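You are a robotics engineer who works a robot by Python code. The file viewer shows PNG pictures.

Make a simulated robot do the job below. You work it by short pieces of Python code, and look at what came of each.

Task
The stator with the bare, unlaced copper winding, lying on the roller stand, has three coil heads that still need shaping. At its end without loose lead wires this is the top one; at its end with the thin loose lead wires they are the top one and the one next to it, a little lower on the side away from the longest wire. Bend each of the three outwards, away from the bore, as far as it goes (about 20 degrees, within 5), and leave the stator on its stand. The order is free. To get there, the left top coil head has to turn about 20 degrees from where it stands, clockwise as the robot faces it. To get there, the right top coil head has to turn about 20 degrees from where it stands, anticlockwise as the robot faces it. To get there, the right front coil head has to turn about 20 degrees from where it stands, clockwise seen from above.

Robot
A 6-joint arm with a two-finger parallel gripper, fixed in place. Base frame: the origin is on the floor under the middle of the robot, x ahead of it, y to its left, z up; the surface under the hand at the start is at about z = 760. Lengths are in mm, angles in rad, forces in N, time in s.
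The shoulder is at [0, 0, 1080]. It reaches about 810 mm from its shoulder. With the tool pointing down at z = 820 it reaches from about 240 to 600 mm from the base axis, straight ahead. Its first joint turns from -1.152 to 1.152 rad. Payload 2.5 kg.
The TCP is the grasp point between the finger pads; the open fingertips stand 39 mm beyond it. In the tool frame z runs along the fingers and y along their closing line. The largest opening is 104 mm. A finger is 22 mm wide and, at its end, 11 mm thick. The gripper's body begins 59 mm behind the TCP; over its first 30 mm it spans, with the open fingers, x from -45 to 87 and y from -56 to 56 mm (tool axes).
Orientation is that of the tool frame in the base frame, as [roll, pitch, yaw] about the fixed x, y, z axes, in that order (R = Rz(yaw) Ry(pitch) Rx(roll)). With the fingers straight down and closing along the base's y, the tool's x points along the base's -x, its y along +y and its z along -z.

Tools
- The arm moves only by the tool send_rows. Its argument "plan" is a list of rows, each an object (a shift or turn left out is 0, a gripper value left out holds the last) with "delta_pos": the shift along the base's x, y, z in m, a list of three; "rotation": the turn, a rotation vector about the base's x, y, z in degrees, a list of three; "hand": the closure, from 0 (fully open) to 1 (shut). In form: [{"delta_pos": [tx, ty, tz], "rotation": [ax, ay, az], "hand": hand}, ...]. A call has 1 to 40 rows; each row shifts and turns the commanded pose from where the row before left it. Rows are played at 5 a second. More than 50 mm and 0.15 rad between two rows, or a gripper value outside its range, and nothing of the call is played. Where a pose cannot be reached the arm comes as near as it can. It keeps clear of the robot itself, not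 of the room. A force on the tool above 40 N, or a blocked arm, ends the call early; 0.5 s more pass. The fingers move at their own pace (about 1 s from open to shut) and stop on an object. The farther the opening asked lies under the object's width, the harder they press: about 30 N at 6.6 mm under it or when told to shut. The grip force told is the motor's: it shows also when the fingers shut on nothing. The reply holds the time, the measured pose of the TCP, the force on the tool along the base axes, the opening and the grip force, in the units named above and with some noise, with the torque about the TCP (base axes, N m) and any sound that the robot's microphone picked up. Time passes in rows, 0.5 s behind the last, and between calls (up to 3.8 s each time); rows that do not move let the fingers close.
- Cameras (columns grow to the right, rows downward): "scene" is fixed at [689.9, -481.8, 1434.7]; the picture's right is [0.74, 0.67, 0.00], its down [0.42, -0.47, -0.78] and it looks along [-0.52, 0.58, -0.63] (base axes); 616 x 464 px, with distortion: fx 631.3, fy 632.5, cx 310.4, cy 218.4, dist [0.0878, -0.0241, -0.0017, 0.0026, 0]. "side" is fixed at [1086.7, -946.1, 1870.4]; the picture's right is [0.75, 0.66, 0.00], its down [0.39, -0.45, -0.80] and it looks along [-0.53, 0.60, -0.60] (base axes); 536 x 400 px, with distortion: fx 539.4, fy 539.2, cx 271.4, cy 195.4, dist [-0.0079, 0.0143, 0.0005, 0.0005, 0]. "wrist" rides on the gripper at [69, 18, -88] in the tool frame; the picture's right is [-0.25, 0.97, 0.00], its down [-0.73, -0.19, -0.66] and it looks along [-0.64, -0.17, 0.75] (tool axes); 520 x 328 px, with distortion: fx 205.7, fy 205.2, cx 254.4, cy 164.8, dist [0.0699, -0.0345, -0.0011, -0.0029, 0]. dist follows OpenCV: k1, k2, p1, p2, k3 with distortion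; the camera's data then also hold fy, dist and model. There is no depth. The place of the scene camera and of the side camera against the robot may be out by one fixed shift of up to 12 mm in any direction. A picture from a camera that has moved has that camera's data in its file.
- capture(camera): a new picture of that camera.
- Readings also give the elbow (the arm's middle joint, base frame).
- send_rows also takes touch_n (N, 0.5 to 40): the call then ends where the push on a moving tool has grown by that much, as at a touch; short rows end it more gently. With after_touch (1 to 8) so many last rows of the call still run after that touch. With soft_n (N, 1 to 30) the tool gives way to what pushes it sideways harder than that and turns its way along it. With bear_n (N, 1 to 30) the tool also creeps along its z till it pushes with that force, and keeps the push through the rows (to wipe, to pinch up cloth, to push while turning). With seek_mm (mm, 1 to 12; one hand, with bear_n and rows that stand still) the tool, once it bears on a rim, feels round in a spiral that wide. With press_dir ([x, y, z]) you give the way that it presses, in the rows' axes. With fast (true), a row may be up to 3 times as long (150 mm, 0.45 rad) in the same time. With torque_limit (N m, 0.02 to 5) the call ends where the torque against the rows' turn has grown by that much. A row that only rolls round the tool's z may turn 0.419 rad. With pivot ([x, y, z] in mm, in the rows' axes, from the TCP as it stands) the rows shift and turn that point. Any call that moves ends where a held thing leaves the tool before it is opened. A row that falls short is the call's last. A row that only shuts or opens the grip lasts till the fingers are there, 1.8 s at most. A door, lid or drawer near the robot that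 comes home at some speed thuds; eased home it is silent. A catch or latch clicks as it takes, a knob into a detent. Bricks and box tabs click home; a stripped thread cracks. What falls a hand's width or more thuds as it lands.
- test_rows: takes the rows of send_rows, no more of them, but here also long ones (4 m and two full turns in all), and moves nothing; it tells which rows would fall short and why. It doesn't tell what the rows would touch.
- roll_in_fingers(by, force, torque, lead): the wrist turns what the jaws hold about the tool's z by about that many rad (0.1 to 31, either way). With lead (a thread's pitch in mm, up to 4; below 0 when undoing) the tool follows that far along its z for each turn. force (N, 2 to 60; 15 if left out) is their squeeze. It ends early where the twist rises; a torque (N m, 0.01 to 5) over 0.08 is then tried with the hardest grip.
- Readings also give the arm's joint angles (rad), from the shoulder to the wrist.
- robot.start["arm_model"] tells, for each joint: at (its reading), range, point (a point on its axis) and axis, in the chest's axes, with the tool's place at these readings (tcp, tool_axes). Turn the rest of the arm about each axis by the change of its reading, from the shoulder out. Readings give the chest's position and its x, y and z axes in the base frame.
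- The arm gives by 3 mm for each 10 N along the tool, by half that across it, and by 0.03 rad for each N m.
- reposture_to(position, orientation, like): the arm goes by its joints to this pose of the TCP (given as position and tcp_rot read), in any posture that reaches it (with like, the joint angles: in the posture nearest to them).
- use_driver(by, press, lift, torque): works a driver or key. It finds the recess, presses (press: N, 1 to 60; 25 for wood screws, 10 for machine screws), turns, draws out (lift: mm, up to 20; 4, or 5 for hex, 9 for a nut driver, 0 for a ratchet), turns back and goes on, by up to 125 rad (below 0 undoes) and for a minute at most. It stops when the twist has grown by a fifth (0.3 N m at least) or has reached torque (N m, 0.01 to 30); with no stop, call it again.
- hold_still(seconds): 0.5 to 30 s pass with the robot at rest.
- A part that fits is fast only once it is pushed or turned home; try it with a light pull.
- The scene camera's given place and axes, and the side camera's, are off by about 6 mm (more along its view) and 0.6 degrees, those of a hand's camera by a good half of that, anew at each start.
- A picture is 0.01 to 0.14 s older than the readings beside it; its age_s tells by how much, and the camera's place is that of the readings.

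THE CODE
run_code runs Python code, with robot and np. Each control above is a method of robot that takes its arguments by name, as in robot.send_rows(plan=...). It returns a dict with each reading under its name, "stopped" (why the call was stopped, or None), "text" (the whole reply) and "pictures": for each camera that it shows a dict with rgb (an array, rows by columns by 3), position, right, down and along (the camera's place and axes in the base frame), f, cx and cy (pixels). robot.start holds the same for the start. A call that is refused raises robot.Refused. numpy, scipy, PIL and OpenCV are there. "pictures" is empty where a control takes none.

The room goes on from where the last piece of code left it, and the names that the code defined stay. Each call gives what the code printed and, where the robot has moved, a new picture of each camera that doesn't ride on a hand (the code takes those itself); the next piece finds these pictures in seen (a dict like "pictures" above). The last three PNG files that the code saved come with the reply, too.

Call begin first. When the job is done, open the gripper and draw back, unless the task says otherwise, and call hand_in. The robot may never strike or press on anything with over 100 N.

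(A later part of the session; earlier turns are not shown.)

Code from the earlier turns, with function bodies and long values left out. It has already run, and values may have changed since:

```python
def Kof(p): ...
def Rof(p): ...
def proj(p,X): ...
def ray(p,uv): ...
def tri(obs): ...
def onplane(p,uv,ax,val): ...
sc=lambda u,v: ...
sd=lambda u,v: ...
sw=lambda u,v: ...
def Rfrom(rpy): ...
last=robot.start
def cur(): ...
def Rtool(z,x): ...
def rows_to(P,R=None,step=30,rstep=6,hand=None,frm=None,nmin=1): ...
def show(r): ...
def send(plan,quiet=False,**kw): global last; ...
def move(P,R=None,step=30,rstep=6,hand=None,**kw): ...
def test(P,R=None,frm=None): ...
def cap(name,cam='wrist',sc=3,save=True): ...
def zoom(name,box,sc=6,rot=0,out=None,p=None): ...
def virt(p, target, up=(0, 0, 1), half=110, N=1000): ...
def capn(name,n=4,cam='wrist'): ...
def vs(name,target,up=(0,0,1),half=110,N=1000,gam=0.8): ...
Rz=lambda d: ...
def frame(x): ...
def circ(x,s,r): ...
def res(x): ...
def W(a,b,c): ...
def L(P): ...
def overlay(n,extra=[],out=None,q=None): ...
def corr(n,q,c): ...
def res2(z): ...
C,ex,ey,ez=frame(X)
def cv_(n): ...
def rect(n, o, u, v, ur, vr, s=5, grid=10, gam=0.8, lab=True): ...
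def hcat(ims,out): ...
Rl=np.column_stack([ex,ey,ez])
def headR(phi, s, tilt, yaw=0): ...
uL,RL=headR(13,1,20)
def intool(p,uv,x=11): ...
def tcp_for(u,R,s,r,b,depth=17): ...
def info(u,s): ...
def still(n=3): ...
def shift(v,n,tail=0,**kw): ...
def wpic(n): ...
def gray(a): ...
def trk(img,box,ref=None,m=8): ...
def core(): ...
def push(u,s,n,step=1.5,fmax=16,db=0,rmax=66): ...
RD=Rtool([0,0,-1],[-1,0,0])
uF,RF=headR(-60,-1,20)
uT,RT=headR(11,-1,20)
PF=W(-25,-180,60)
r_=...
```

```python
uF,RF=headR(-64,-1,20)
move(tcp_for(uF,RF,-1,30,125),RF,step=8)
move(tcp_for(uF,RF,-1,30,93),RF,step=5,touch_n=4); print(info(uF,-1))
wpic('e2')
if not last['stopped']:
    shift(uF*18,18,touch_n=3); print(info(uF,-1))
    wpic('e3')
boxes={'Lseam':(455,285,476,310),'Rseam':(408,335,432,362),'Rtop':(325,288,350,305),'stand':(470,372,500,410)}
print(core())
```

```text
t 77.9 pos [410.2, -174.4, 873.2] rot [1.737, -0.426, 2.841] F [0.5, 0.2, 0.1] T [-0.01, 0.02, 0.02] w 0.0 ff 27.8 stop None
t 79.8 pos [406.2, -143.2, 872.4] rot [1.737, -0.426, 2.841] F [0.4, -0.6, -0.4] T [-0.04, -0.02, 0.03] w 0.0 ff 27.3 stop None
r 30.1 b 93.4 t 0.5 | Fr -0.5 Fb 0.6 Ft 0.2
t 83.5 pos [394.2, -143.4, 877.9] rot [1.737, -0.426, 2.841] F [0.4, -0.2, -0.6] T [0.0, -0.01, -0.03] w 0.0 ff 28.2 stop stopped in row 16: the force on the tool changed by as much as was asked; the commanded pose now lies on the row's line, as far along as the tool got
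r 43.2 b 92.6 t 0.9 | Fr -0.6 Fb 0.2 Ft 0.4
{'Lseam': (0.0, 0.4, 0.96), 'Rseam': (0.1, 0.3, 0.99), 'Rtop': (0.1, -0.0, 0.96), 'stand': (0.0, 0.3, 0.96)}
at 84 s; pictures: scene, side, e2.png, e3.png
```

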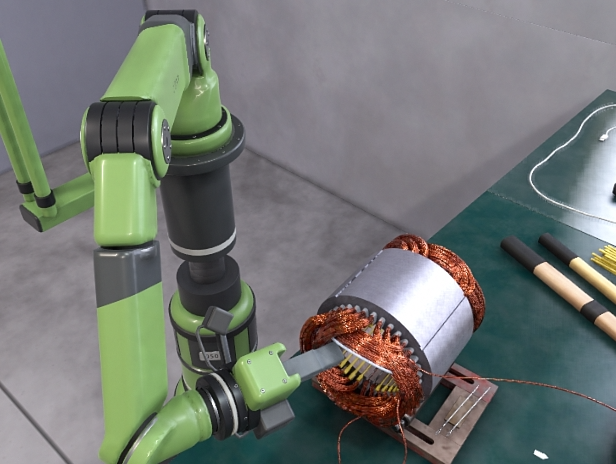

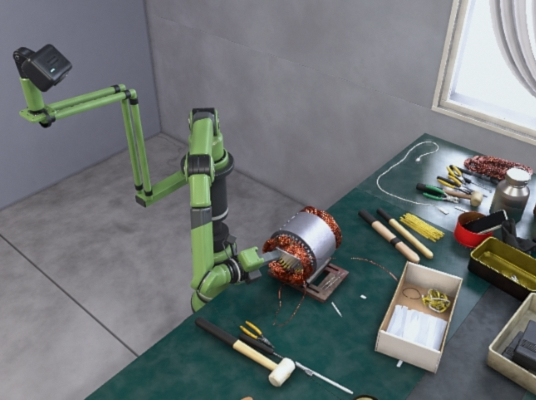

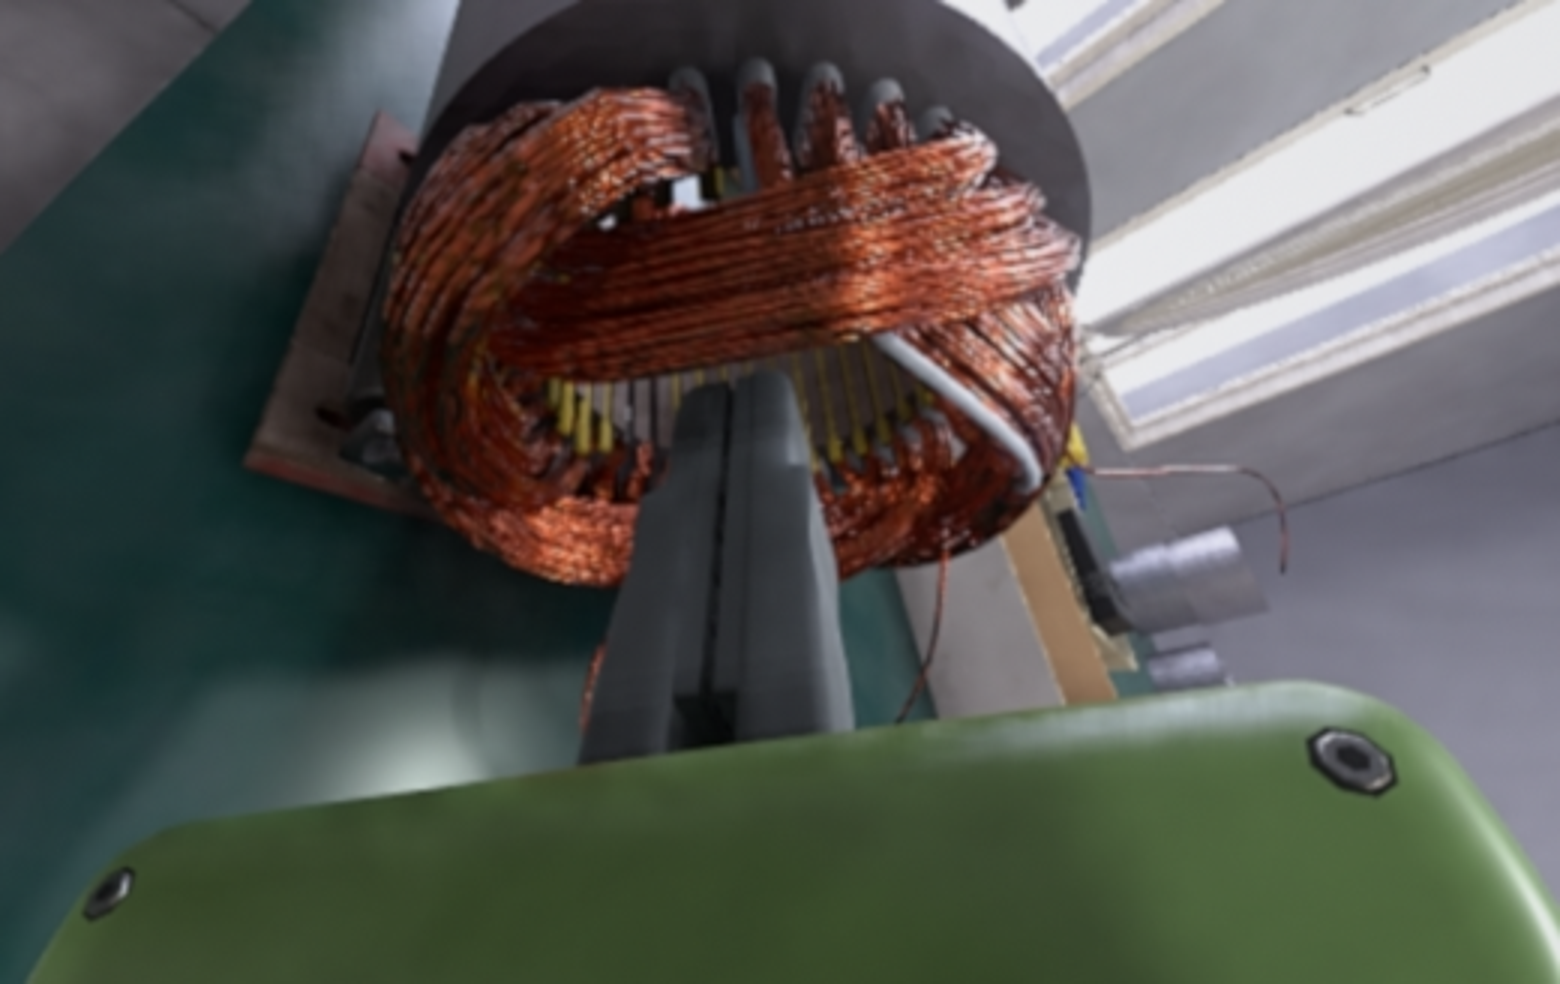

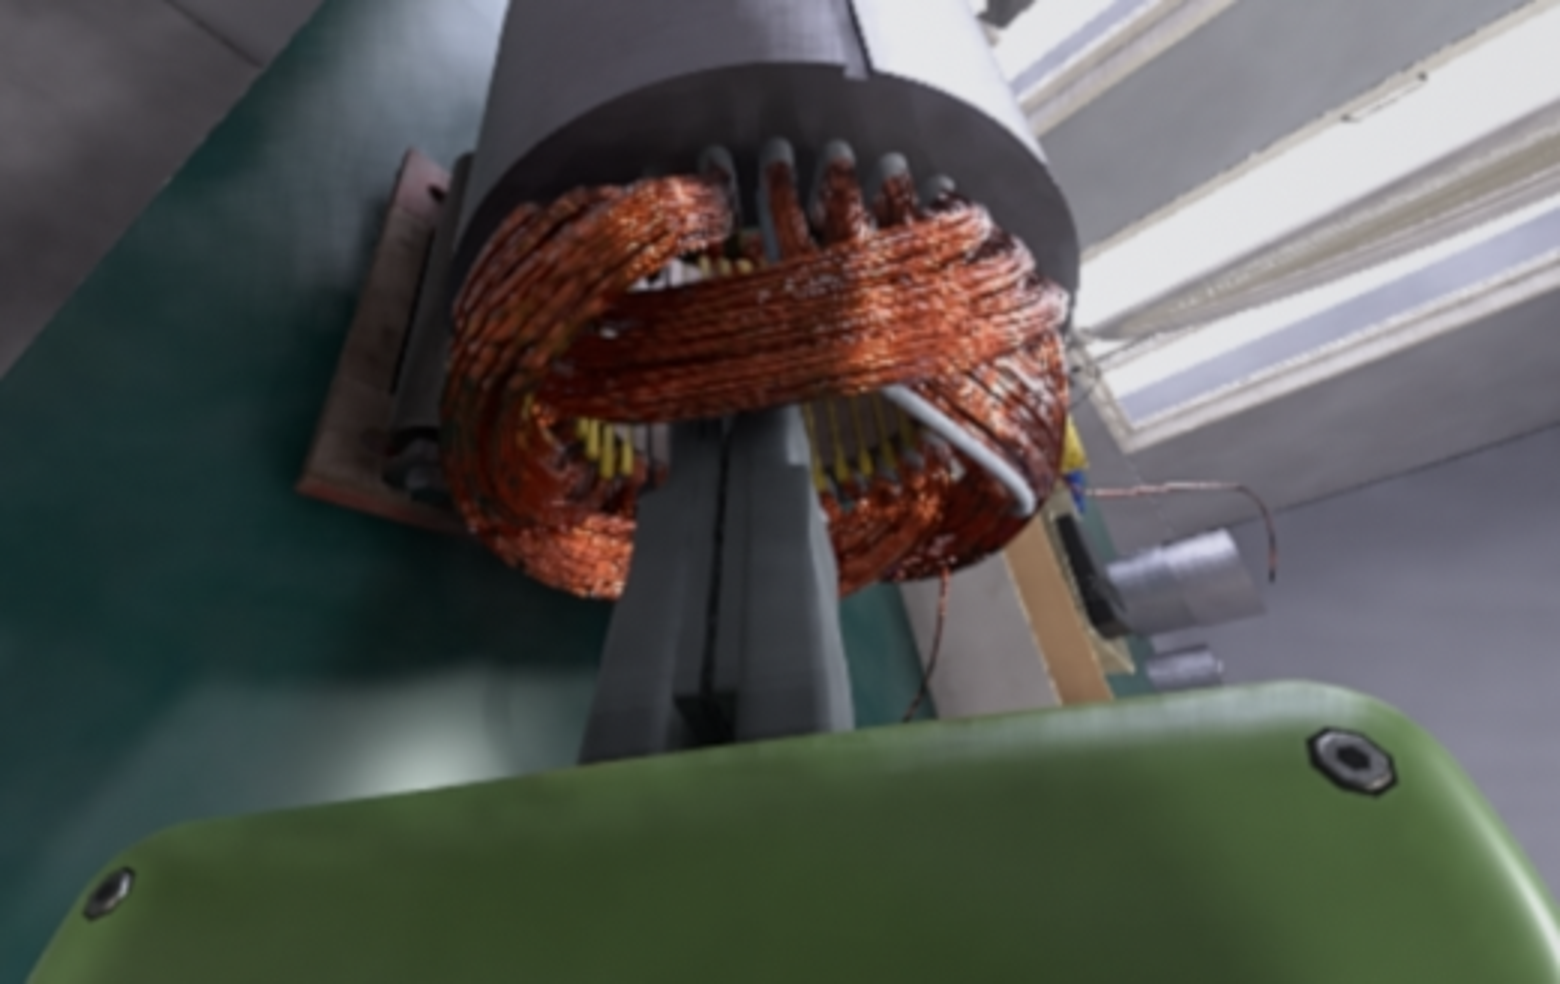

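```python
shift(-uF*3,1,quiet=True); shift(ey*3,2,tail=1,quiet=True); print(info(uF,-1))
push(uF,-1,11,step=1.5,fmax=22)
wpic('e4')
```

```text
r 41.0 b 90.2 t -0.1 | Fr -0.3 Fb -0.4 Ft 0.8
r 42.3 b 90.0 t 0.7 | Fr -1.7 Fb 0.1 Ft -0.2 T [-0.01, -0.02, -0.01]  {'Lseam': (-0.1, 0.4, 0.94), 'Rseam': (0.1, 0.3, 0.99), 'Rtop': (0.1, -0.0, 0.97), 'stand': (-0.1, 0.2, 0.97)} []
r 42.4 b 90.2 t 0.4 | Fr -3.6 Fb 0.5 Ft -0.4 T [0.01, 0.0, -0.06]  {'Lseam': (0.0, 0.5, 0.96), 'Rseam': (0.1, 0.3, 0.99), 'Rtop': (0.1, -0.0, 0.96), 'stand': (0.1, 0.3, 0.96)} []
r 42.5 b 90.3 t 0.5 | Fr -11.5 Fb 2.1 Ft -0.0 T [-0.07, -0.08, -0.07]  {'Lseam': (-0.1, 0.4, 0.95), 'Rseam': (0.0, 0.3, 0.99), 'Rtop': (0.0, 0.1, 0.93), 'stand': (0.0, 0.2, 0.97)} []
r 43.1 b 90.1 t 0.8 | Fr -17.0 Fb 3.3 Ft 2.8 T [-0.1, -0.11, -0.13]  {'Lseam': (0.1, 0.5, 0.94), 'Rseam': (0.1, 0.4, 0.99), 'Rtop': (0.1, -0.1, 0.96), 'stand': (-0.1, 0.2, 0.96)} []
r 44.5 b 90.6 t -0.4 | Fr -18.2 Fb 3.5 Ft 1.5 T [-0.12, -0.07, -0.13]  {'Lseam': (0.2, 0.5, 0.96), 'Rseam': (0.1, 0.3, 0.99), 'Rtop': (0.1, -0.1, 0.96), 'stand': (-0.0, 0.3, 0.96)} []
r 44.8 b 90.8 t 0.1 | Fr -18.4 Fb 2.8 Ft 1.5 T [-0.09, -0.08, -0.15]  {'Lseam': (0.1, 0.4, 0.95), 'Rseam': (0.0, 0.3, 0.99), 'Rtop': (0.1, -0.0, 0.96), 'stand': (-0.1, 0.2, 0.97)} []
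r 46.3 b 90.4 t -0.0 | Fr -17.4 Fb 2.0 Ft 1.3 T [-0.07, -0.06, -0.14]  {'Lseam': (0.1, 0.5, 0.95), 'Rseam': (0.0, 0.3, 0.99), 'Rtop': (0.1, -0.2, 0.97), 'stand': (-0.1, 0.2, 0.97)} []
r 49.3 b 90.2 t 0.4 | Fr -17.0 Fb 0.8 Ft 1.4 T [-0.1, -0.09, -0.16]  {'Lseam': (0.2, 0.5, 0.94), 'Rseam': (0.0, 0.4, 0.99), 'Rtop': (0.1, -0.2, 0.96), 'stand': (-0.1, 0.3, 0.95)} []
r 49.7 b 91.6 t -0.6 | Fr -17.5 Fb 2.9 Ft 0.2 T [-0.08, -0.12, -0.12]  {'Lseam': (0.1, 0.4, 0.95), 'Rseam': (-0.0, 0.4, 0.99), 'Rtop': (0.1, -0.1, 0.95), 'stand': (-0.1, 0.3, 0.95)} []
r 50.9 b 90.5 t -0.8 | Fr -18.5 Fb 1.1 Ft -3.0 T [-0.06, -0.06, -0.19]  {'Lseam': (0.1, 0.5, 0.96), 'Rseam': (0.0, 0.4, 0.99), 'Rtop': (0.1, -0.2, 0.96), 'stand': (-0.1, 0.3, 0.95)} []
r 51.5 b 91.2 t -0.8 | Fr -18.3 Fb 1.8 Ft -1.0 T [-0.06, -0.08, -0.15]  {'Lseam': (0.1, 0.5, 0.95), 'Rseam': (-0.0, 0.3, 0.99), 'Rtop': (0.0, -0.2, 0.96), 'stand': (-0.1, 0.3, 0.96)} []
at 95 s; pictures: scene, side, e4.png
```

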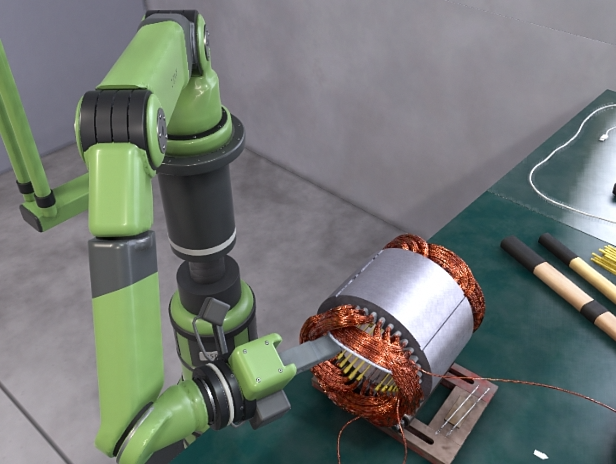

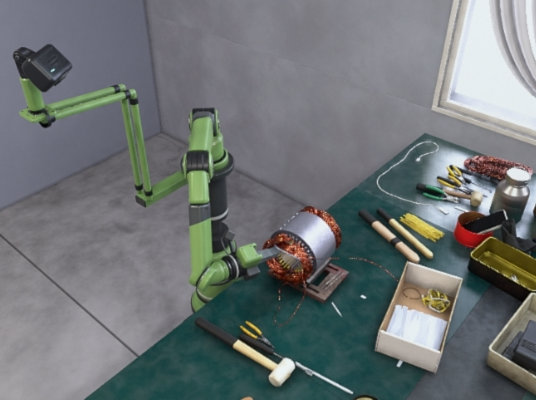

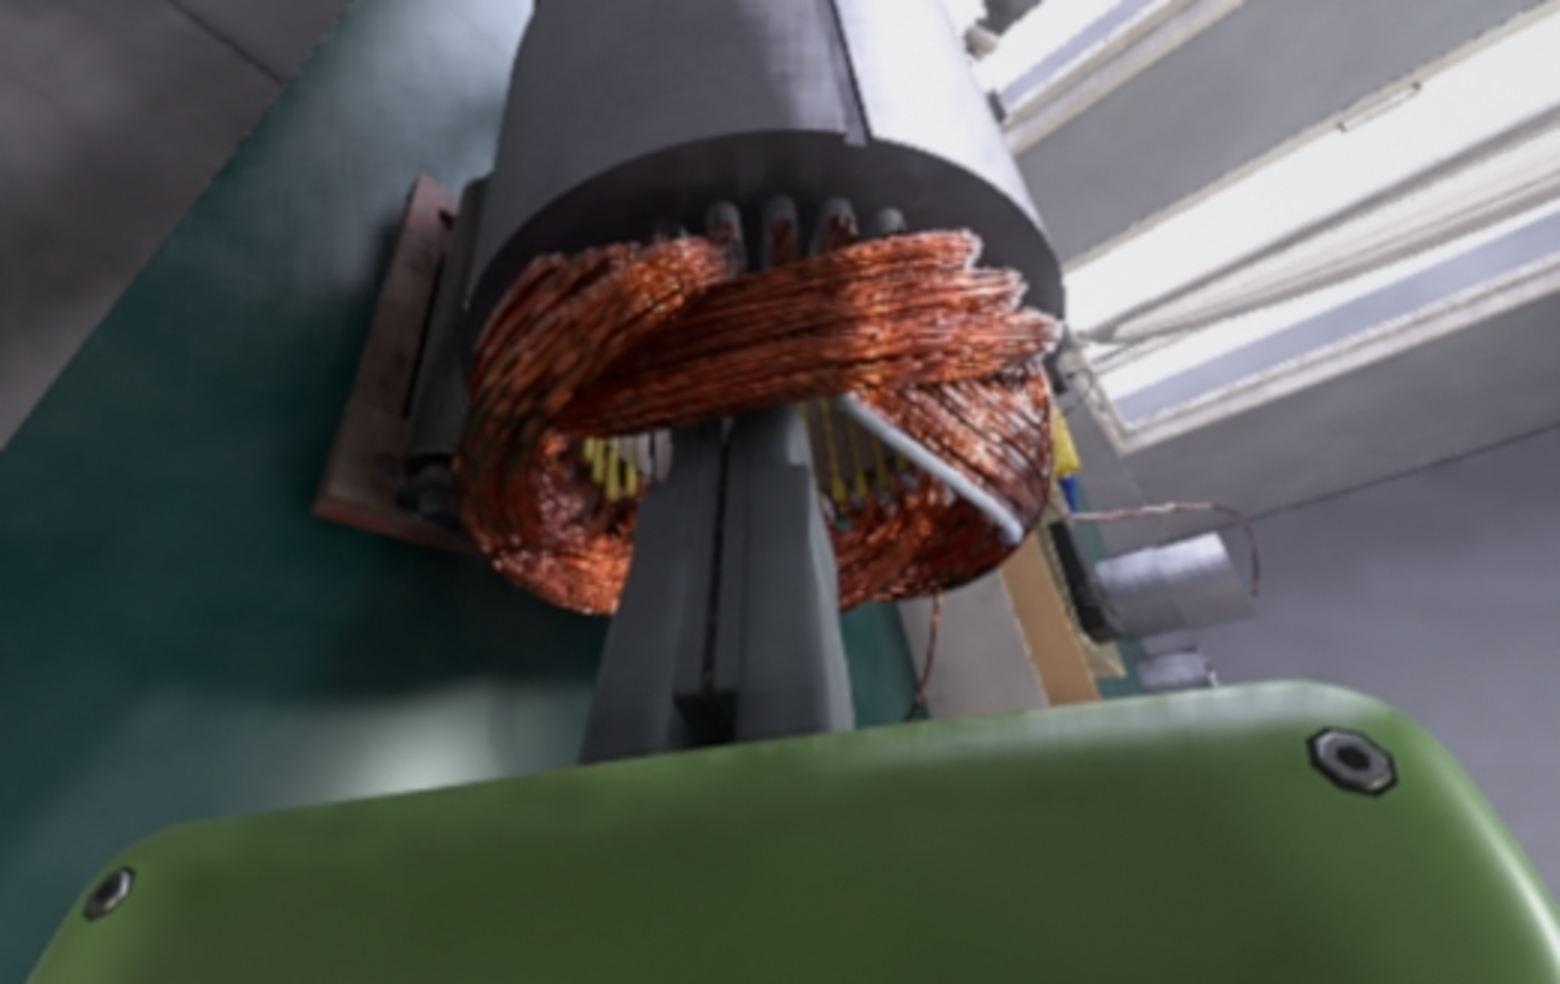

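```python
push(uF,-1,9,step=1.2,fmax=24)
wpic('e5')
```

```text
r 53.3 b 89.5 t -1.0 | Fr -16.7 Fb 1.0 Ft -0.1 T [-0.07, -0.08, -0.18]  {'Lseam': (0.2, 0.5, 0.94), 'Rseam': (-0.1, 0.4, 0.99), 'Rtop': (-0.1, -0.3, 0.97), 'stand': (-0.2, 0.2, 0.96)} []
r 54.2 b 90.5 t -1.4 | Fr -18.3 Fb 0.6 Ft -1.7 T [-0.11, -0.03, -0.21]  {'Lseam': (-0.0, 0.4, 0.96), 'Rseam': (-0.0, 0.3, 0.99), 'Rtop': (-0.2, -0.4, 0.95), 'stand': (-0.2, 0.2, 0.96)} []
r 54.3 b 89.9 t -1.4 | Fr -17.0 Fb 1.8 Ft -2.3 T [-0.12, -0.08, -0.18]  {'Lseam': (-0.0, 0.4, 0.96), 'Rseam': (-0.0, 0.3, 0.99), 'Rtop': (0.6, -0.8, 0.94), 'stand': (-0.2, 0.2, 0.96)} []
r 54.5 b 89.8 t -1.5 | Fr -21.9 Fb 1.9 Ft -0.7 T [-0.11, -0.08, -0.19]  {'Lseam': (-0.1, 0.3, 0.95), 'Rseam': (-0.1, 0.2, 0.99), 'Rtop': (0.3, -0.9, 0.94), 'stand': (-0.2, 0.2, 0.97)} []
r 54.6 b 89.7 t -1.3 | Fr -24.5 Fb 0.1 Ft -1.2 T [-0.12, -0.13, -0.26]  {'Lseam': (0.0, 0.3, 0.96), 'Rseam': (-0.1, 0.2, 0.99), 'Rtop': (0.2, -0.9, 0.95), 'stand': (-0.2, 0.2, 0.97)} []
at 99 s; pictures: scene, side, e5.png
```

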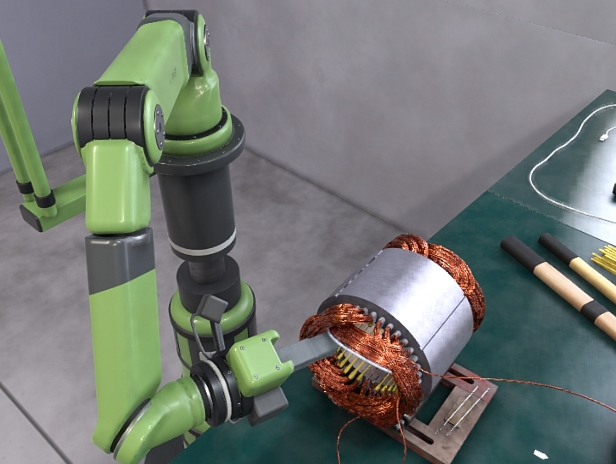

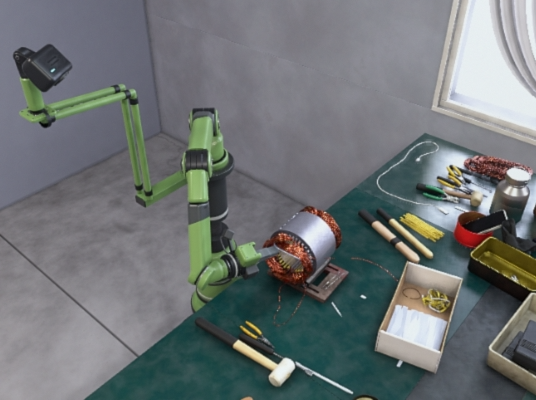

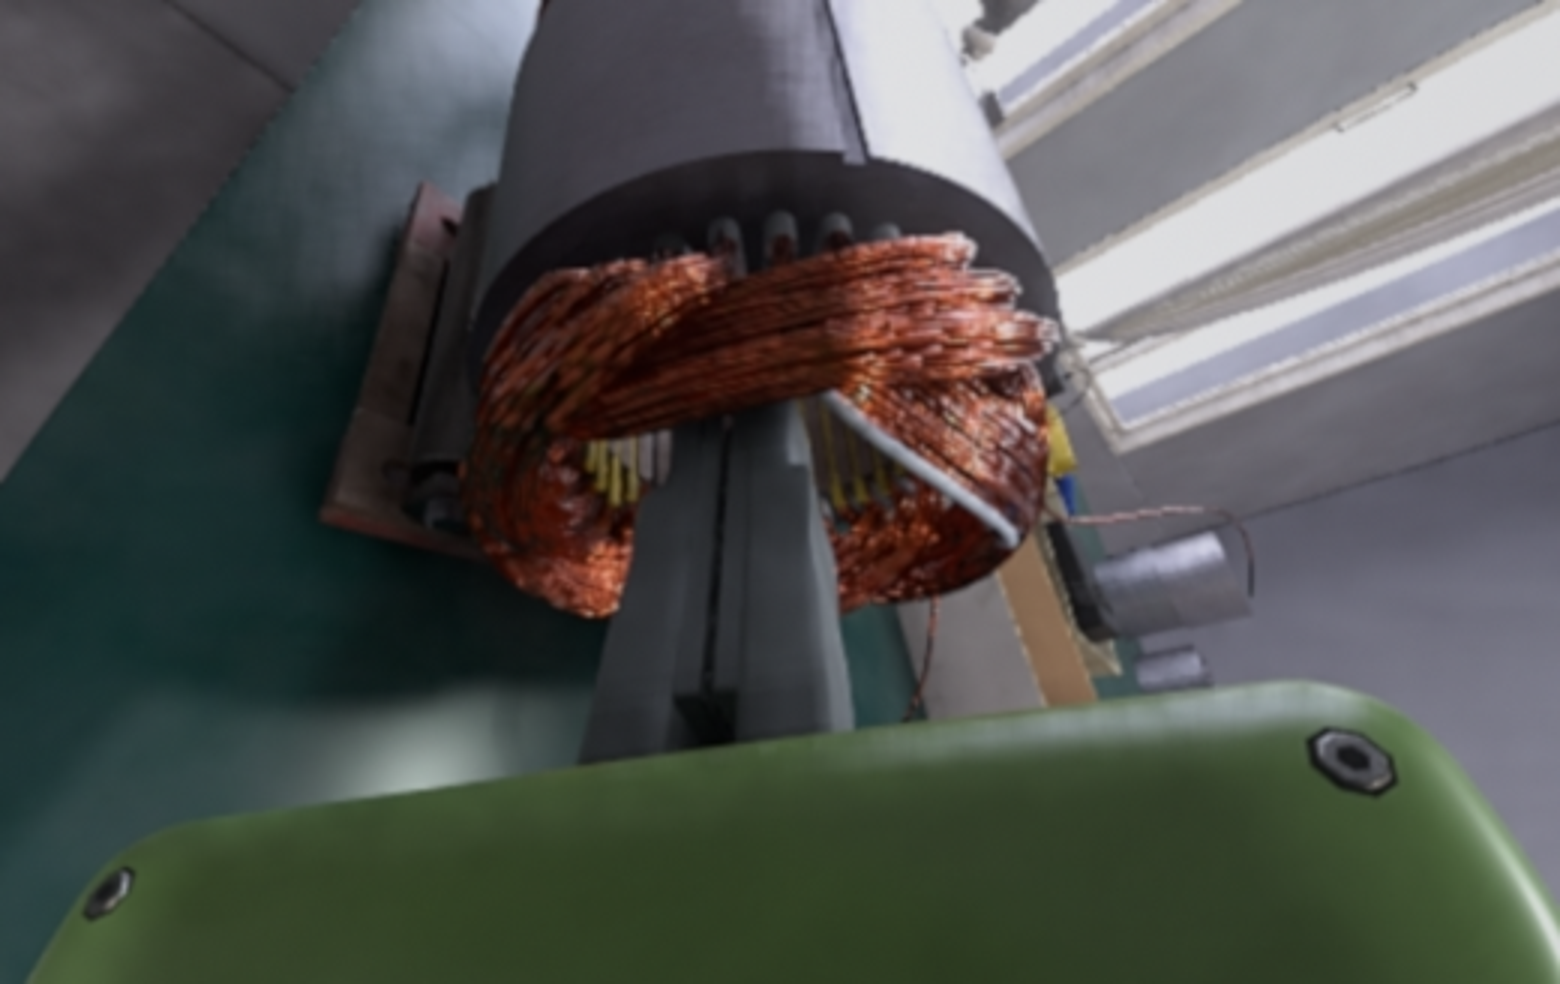

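```python
shift(-uF*14,7,tail=1); print(info(uF,-1))
move(tcp_for(uF,RF,-1,30,93),RF,step=5); wpic('e6')
move(tcp_for(uF,RF,-1,30,140),RF,step=10,touch_n=5); print(core())
ul=Rl.T@uF; tl_=np.cross([0,1,0],ul)
hcat([rect(n,(0,-88,0),tl_,ul,(-85,85),(-40,100)) for n in('e2','e6')],'r1.png')
```

```text
t 101.0 pos [388.9, -141.1, 880.3] rot [1.737, -0.424, 2.849] F [0.5, -0.4, -0.1] T [0.0, 0.0, 0.03] w 0.0 ff 27.7 stop None
r 48.9 b 89.9 t 1.0 | Fr -0.5 Fb 0.4 Ft -0.1
t 102.1 pos [407.3, -143.8, 873.3] rot [1.739, -0.426, 2.841] F [0.3, 0.6, -0.2] T [-0.01, 0.0, -0.01] w 0.0 ff 27.5 stop None
t 104.3 pos [410.2, -188.3, 873.7] rot [1.738, -0.424, 2.841] F [0.1, -0.1, 0.2] T [0.01, 0.03, -0.02] w 0.0 ff 27.8 stop None
{'Lseam': (-0.0, 0.3, 0.97), 'Rseam': (-0.1, 0.3, 0.99), 'Rtop': (-0.8, -0.3, 0.96), 'stand': (-0.1, 0.2, 0.97)}
at 104 s; pictures: scene, side, e6.png, r1.png
```

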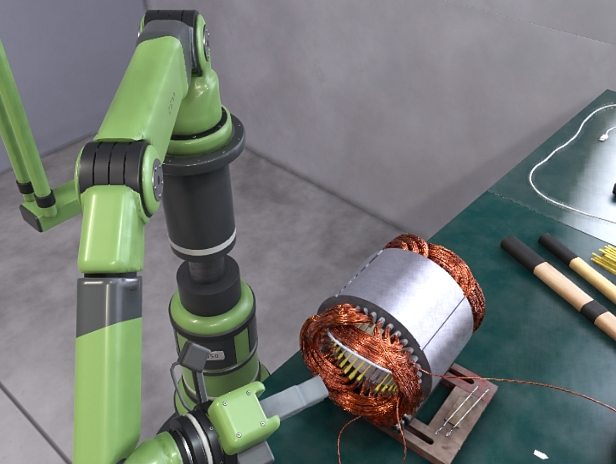

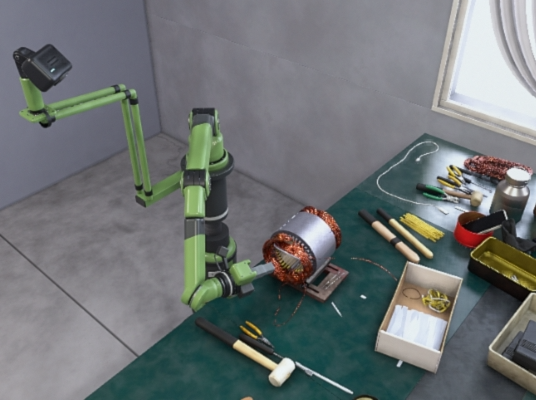

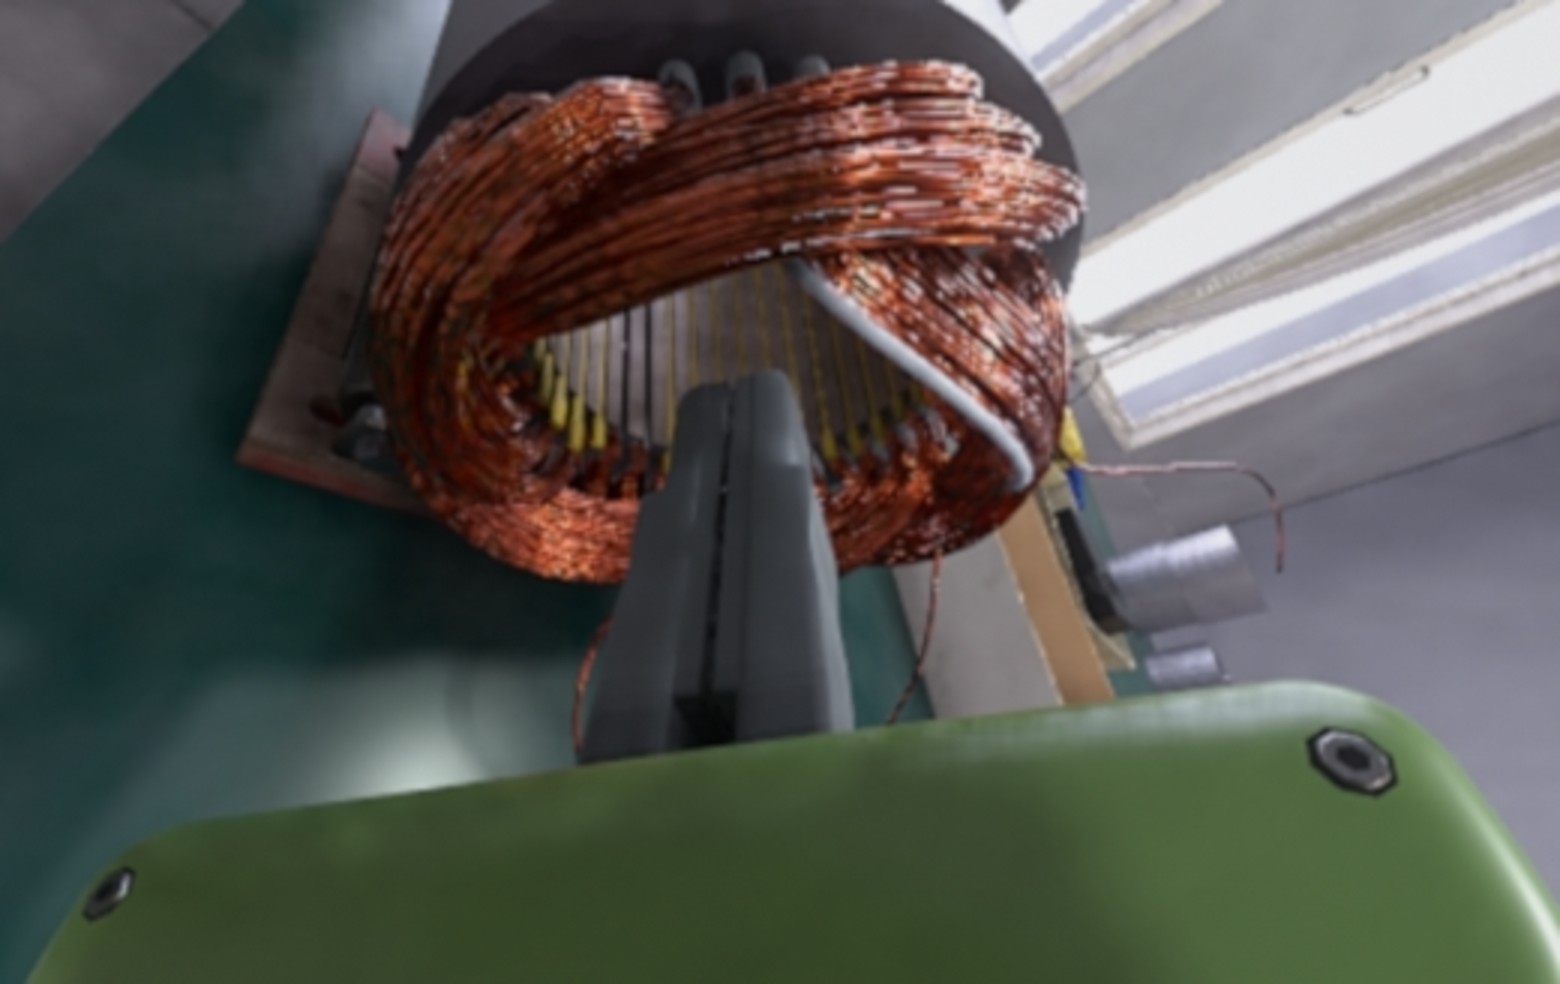

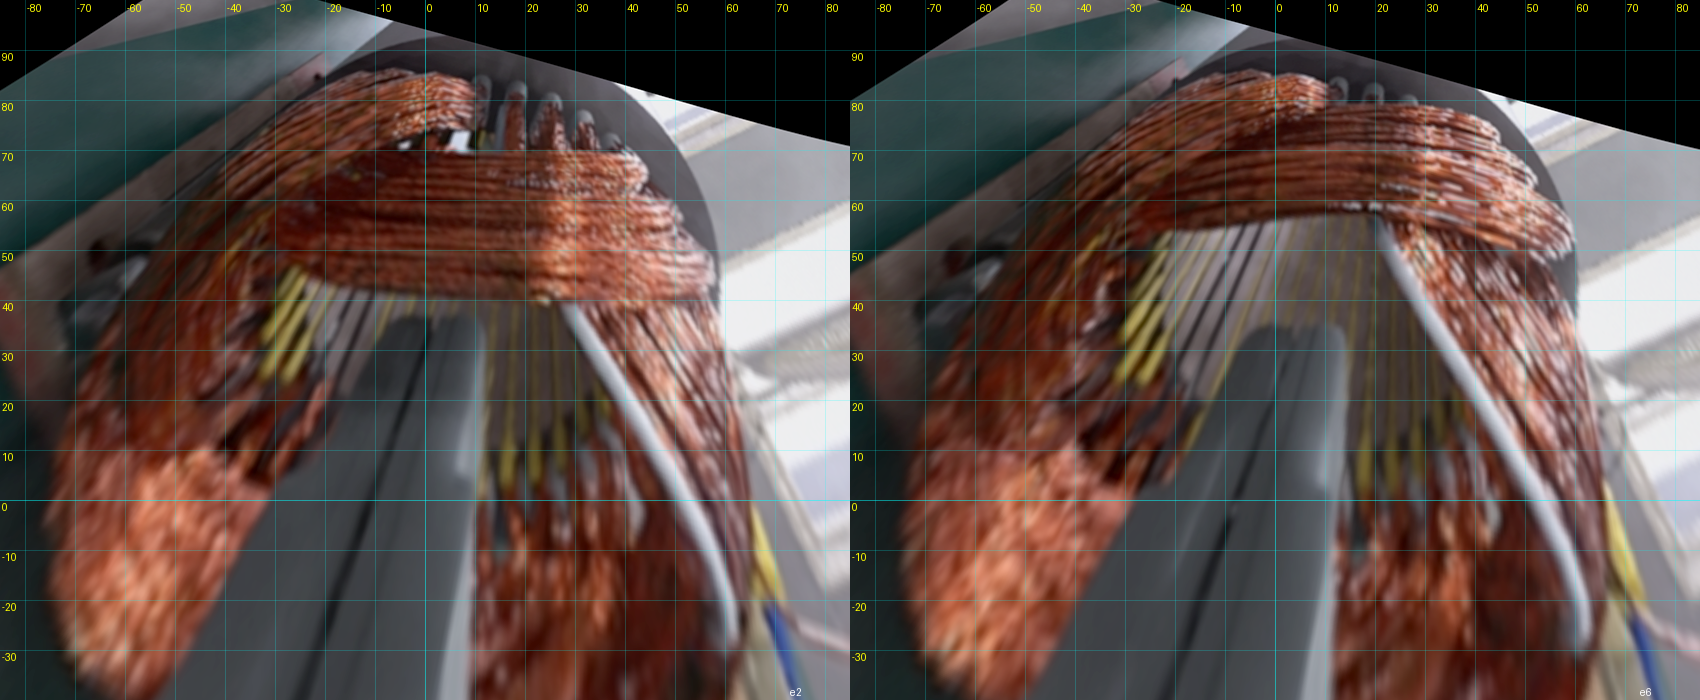

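```python
uT,RT=headR(11,-1,20,-17)
move(tcp_for(uT,RT,-1,30,145),RT,step=15)
move(tcp_for(uT,RT,-1,30,125),RT,step=8); print(info(uT,-1),last['joint angles'])
wpic('f1')
move(tcp_for(uT,RT,-1,30,92),RT,step=5,touch_n=4); print(info(uT,-1))
wpic('f2')
if not last['stopped']:
    shift(uT*18,18,touch_n=3); print(info(uT,-1))
    wpic('f3')
boxes={'Lseam':(455,285,476,310),'Rseam':(408,335,432,362),'Ltop':(368,243,390,262),'stand':(470,372,500,410)}
print(core())
```

```text
t 107.4 pos [431.5, -192.1, 882.6] rot [-2.711, -1.127, 0.954] F [-0.3, 0.3, 0.1] T [0.03, 0.0, 0.0] w 0.0 ff 28.0 stop None
t 108.4 pos [429.0, -172.2, 886.3] rot [-2.712, -1.129, 0.966] F [-0.2, 0.4, -0.4] T [0.0, 0.0, 0.01] w 0.0 ff 27.2 stop None
r 31.4 b 124.6 t 1.2 | Fr -0.4 Fb -0.4 Ft 0.1 [0.733, 1.333, 0.0, 0.993, 0.175, 2.072, 0.145]
t 110.2 pos [427.9, -139.1, 883.7] rot [-2.692, -1.133, 0.948] F [0.7, 0.2, -0.1] T [-0.01, 0.0, 0.0] w 0.0 ff 28.2 stop None
r 29.2 b 91.6 t -1.0 | Fr 0.0 Fb -0.1 Ft -0.7
t 114.2 pos [430.5, -141.2, 898.3] rot [-2.694, -1.131, 0.951] F [0.4, -1.0, -1.3] T [-0.02, -0.01, 0.01] w 0.0 ff 27.7 stop stopped in row 17: the force on the tool changed by as much as was asked; the commanded pose now lies on the row's line, as far along as the tool got
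r 44.0 b 93.9 t -0.6 | Fr -1.2 Fb 1.0 Ft -0.6
{'Lseam': (-0.1, 0.2, 0.94), 'Rseam': (-0.1, 0.2, 0.99), 'Ltop': (0.8, -0.4, 0.89), 'stand': (-0.2, 0.2, 0.97)}
at 114 s; pictures: scene, side, f1.png, f2.png, f3.png
```

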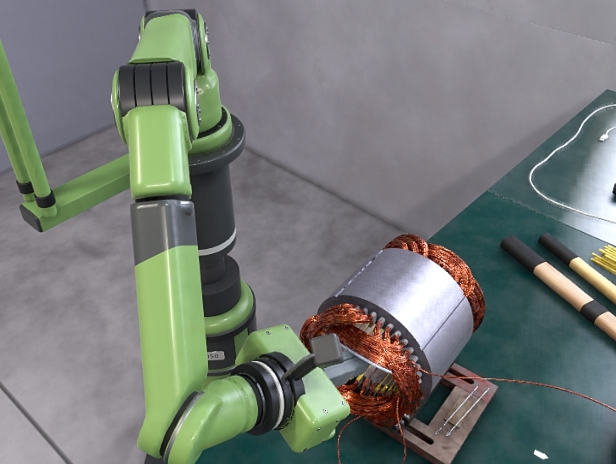

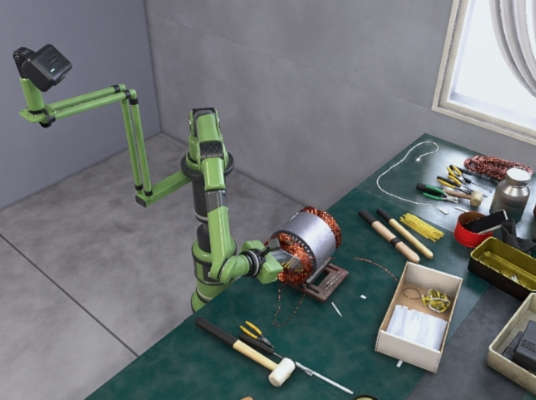

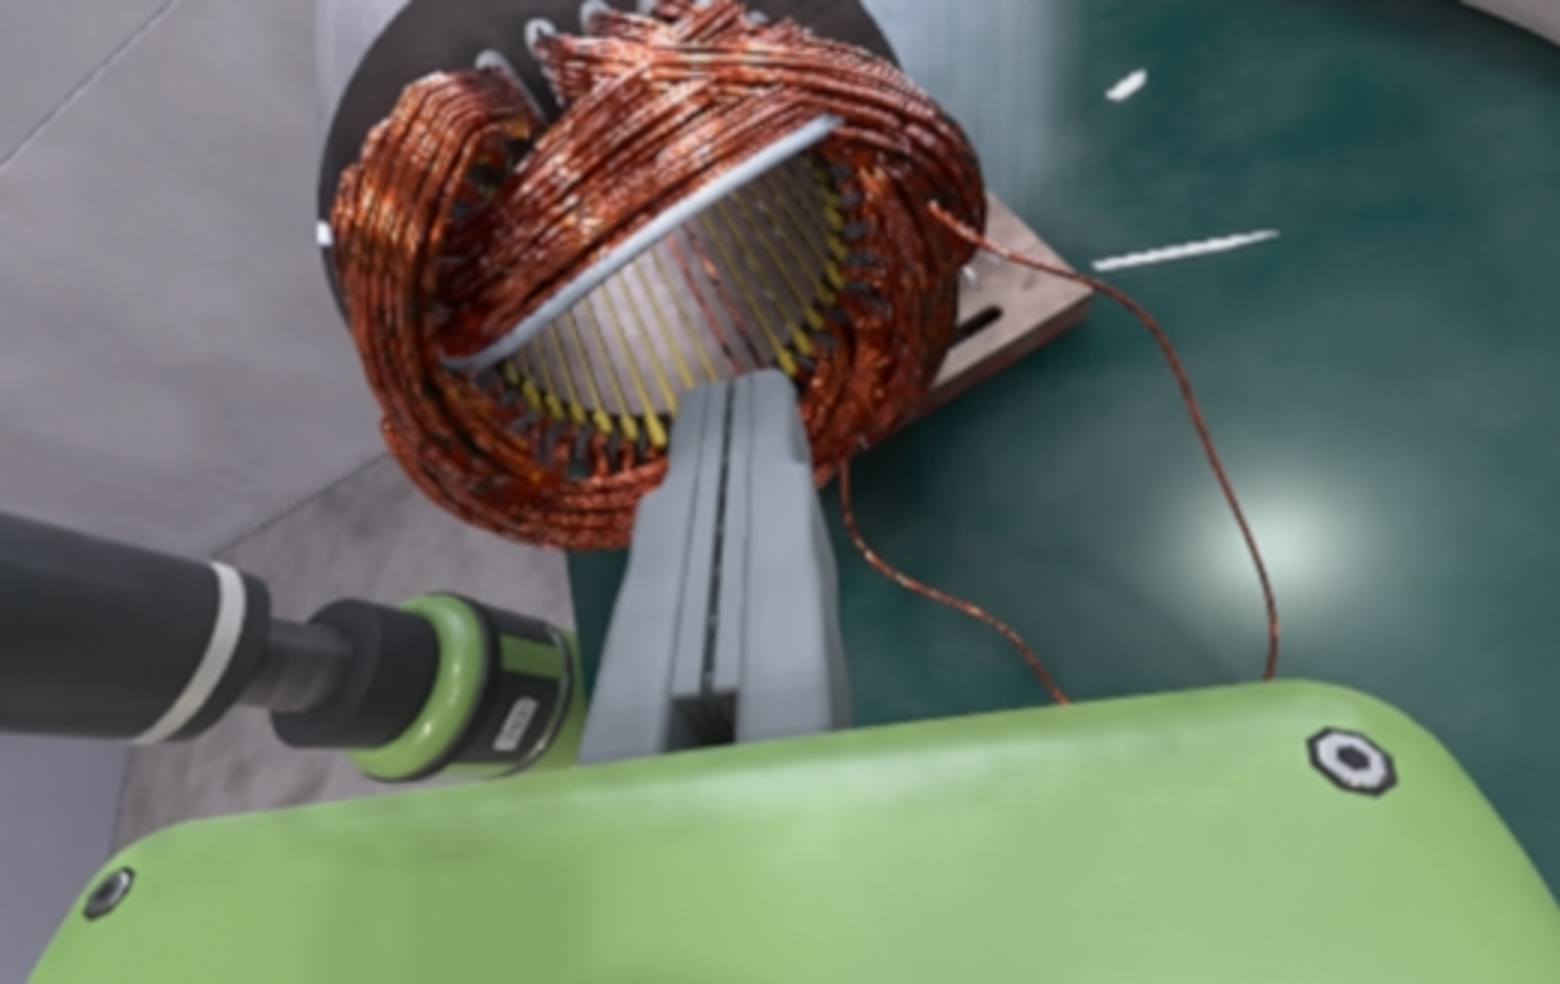

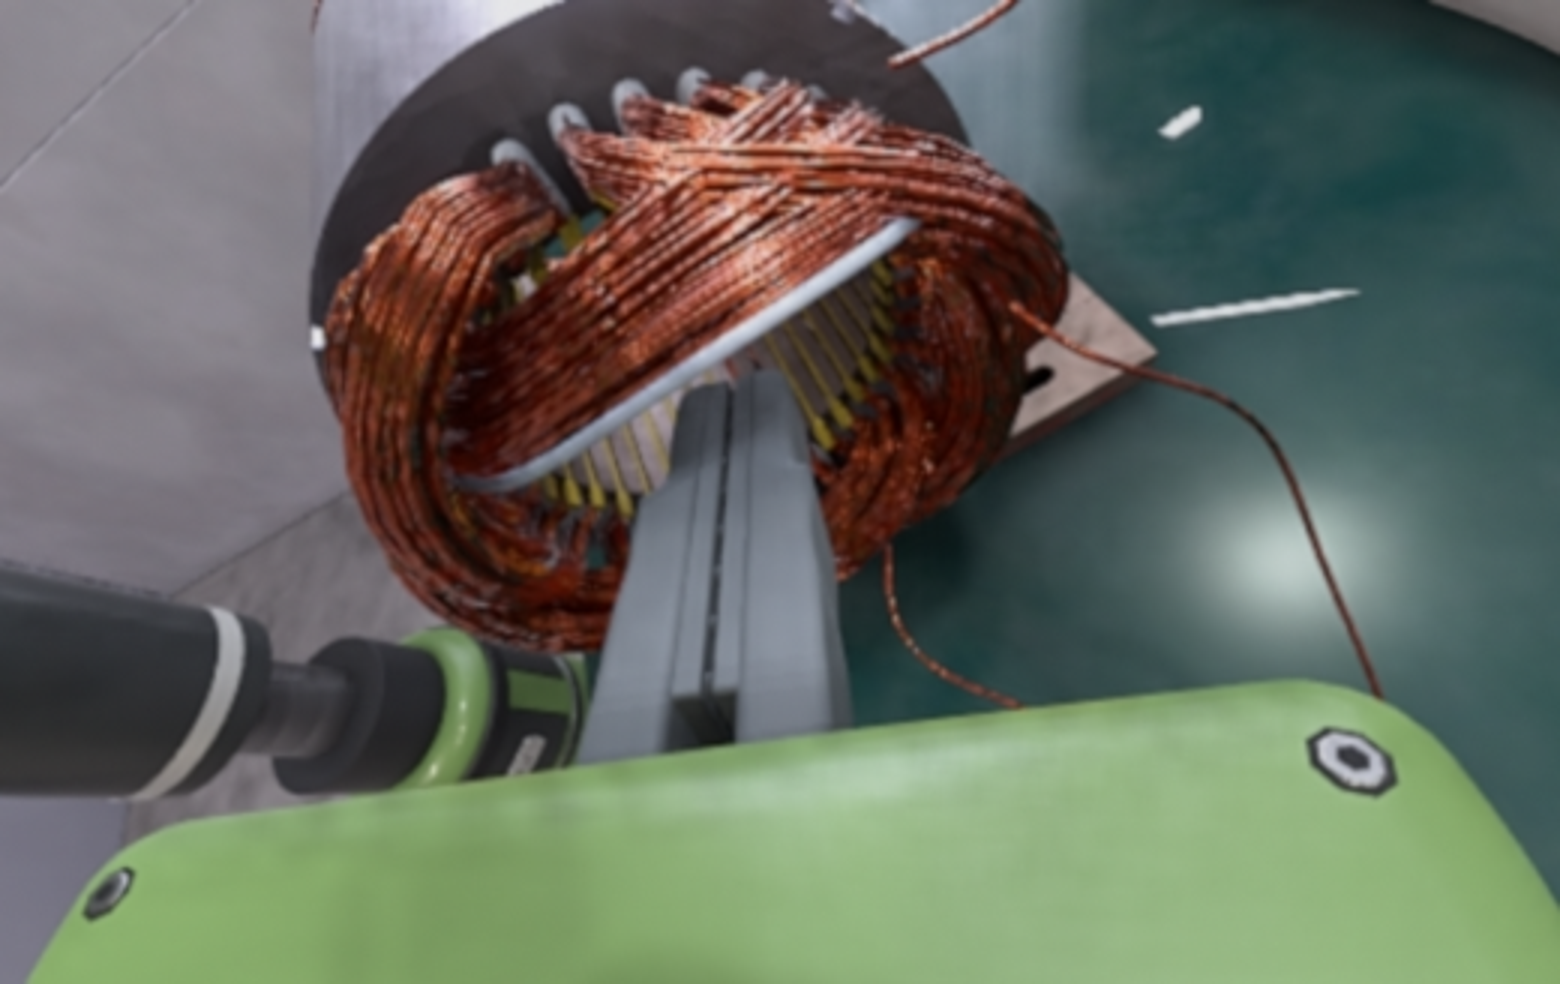

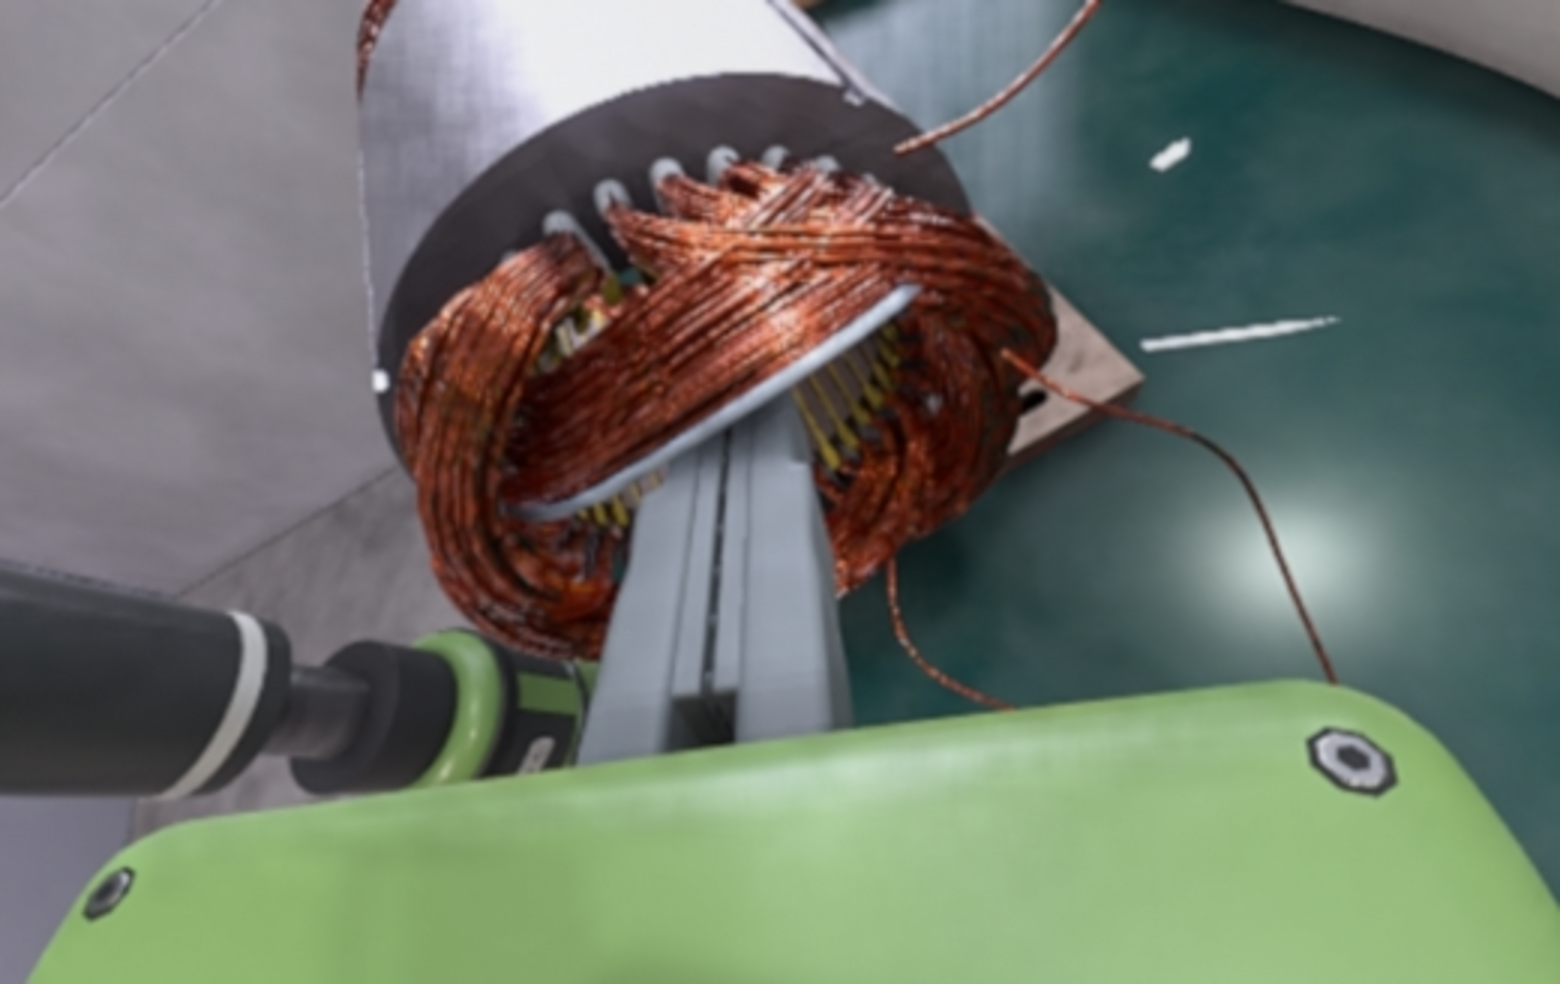

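```python
shift(-uT*3,1,quiet=True); shift(ey*1.5-ex*2,2,tail=1,quiet=True); print(info(uT,-1))
boxes.pop('Ltop')
push(uT,-1,12,step=1.5,fmax=23)
wpic('f4')
```

```text
r 40.5 b 92.8 t 0.7 | Fr -0.2 Fb 0.9 Ft -0.5
r 41.3 b 91.9 t 1.5 | Fr -1.2 Fb 0.3 Ft 0.2 T [0.02, -0.02, 0.0]  {'Lseam': (-0.1, 0.1, 0.93), 'Rseam': (-0.1, 0.2, 0.99), 'stand': (-0.2, 0.2, 0.97)} []
r 42.2 b 91.7 t 1.8 | Fr -4.1 Fb 0.2 Ft -1.6 T [-0.02, -0.03, 0.02]  {'Lseam': (0.0, 0.2, 0.95), 'Rseam': (-0.1, 0.2, 0.99), 'stand': (-0.1, 0.2, 0.97)} []
r 42.5 b 91.5 t 1.8 | Fr -7.1 Fb 1.1 Ft -2.1 T [-0.04, -0.06, 0.02]  {'Lseam': (-0.0, 0.2, 0.96), 'Rseam': (-0.1, 0.2, 1.0), 'stand': (-0.1, 0.2, 0.97)} []
r 42.2 b 90.3 t 2.5 | Fr -10.7 Fb 2.9 Ft -0.2 T [-0.04, -0.07, 0.02]  {'Lseam': (-0.0, 0.2, 0.96), 'Rseam': (-0.1, 0.2, 1.0), 'stand': (-0.2, 0.2, 0.97)} []
r 43.5 b 91.5 t 1.6 | Fr -15.2 Fb 3.6 Ft -2.3 T [-0.09, -0.09, 0.01]  {'Lseam': (-0.0, 0.2, 0.96), 'Rseam': (-0.0, 0.2, 0.99), 'stand': (-0.1, 0.2, 0.96)} []
r 44.1 b 91.4 t 2.3 | Fr -16.4 Fb 2.4 Ft -0.3 T [-0.09, -0.11, 0.06]  {'Lseam': (-0.1, 0.2, 0.94), 'Rseam': (-0.1, 0.2, 0.99), 'stand': (-0.2, 0.2, 0.97)} []
r 46.1 b 90.5 t 2.9 | Fr -15.6 Fb 1.1 Ft -1.0 T [-0.09, -0.08, 0.05]  {'Lseam': (-0.1, 0.2, 0.94), 'Rseam': (-0.1, 0.2, 0.99), 'stand': (-0.2, 0.2, 0.97)} []
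r 47.5 b 90.2 t 2.9 | Fr -16.0 Fb 1.7 Ft -1.1 T [-0.15, -0.12, 0.06]  {'Lseam': (-0.0, 0.2, 0.94), 'Rseam': (-0.1, 0.2, 0.99), 'stand': (-0.2, 0.1, 0.97)} []
r 49.0 b 90.1 t 0.8 | Fr -17.3 Fb 1.5 Ft -4.2 T [-0.11, -0.08, 0.06]  {'Lseam': (1.0, 2.3, 0.96), 'Rseam': (1.1, 1.8, 0.99), 'stand': (-0.2, 0.1, 0.93)} []
at 123 s; pictures: scene, side, f4.png
```

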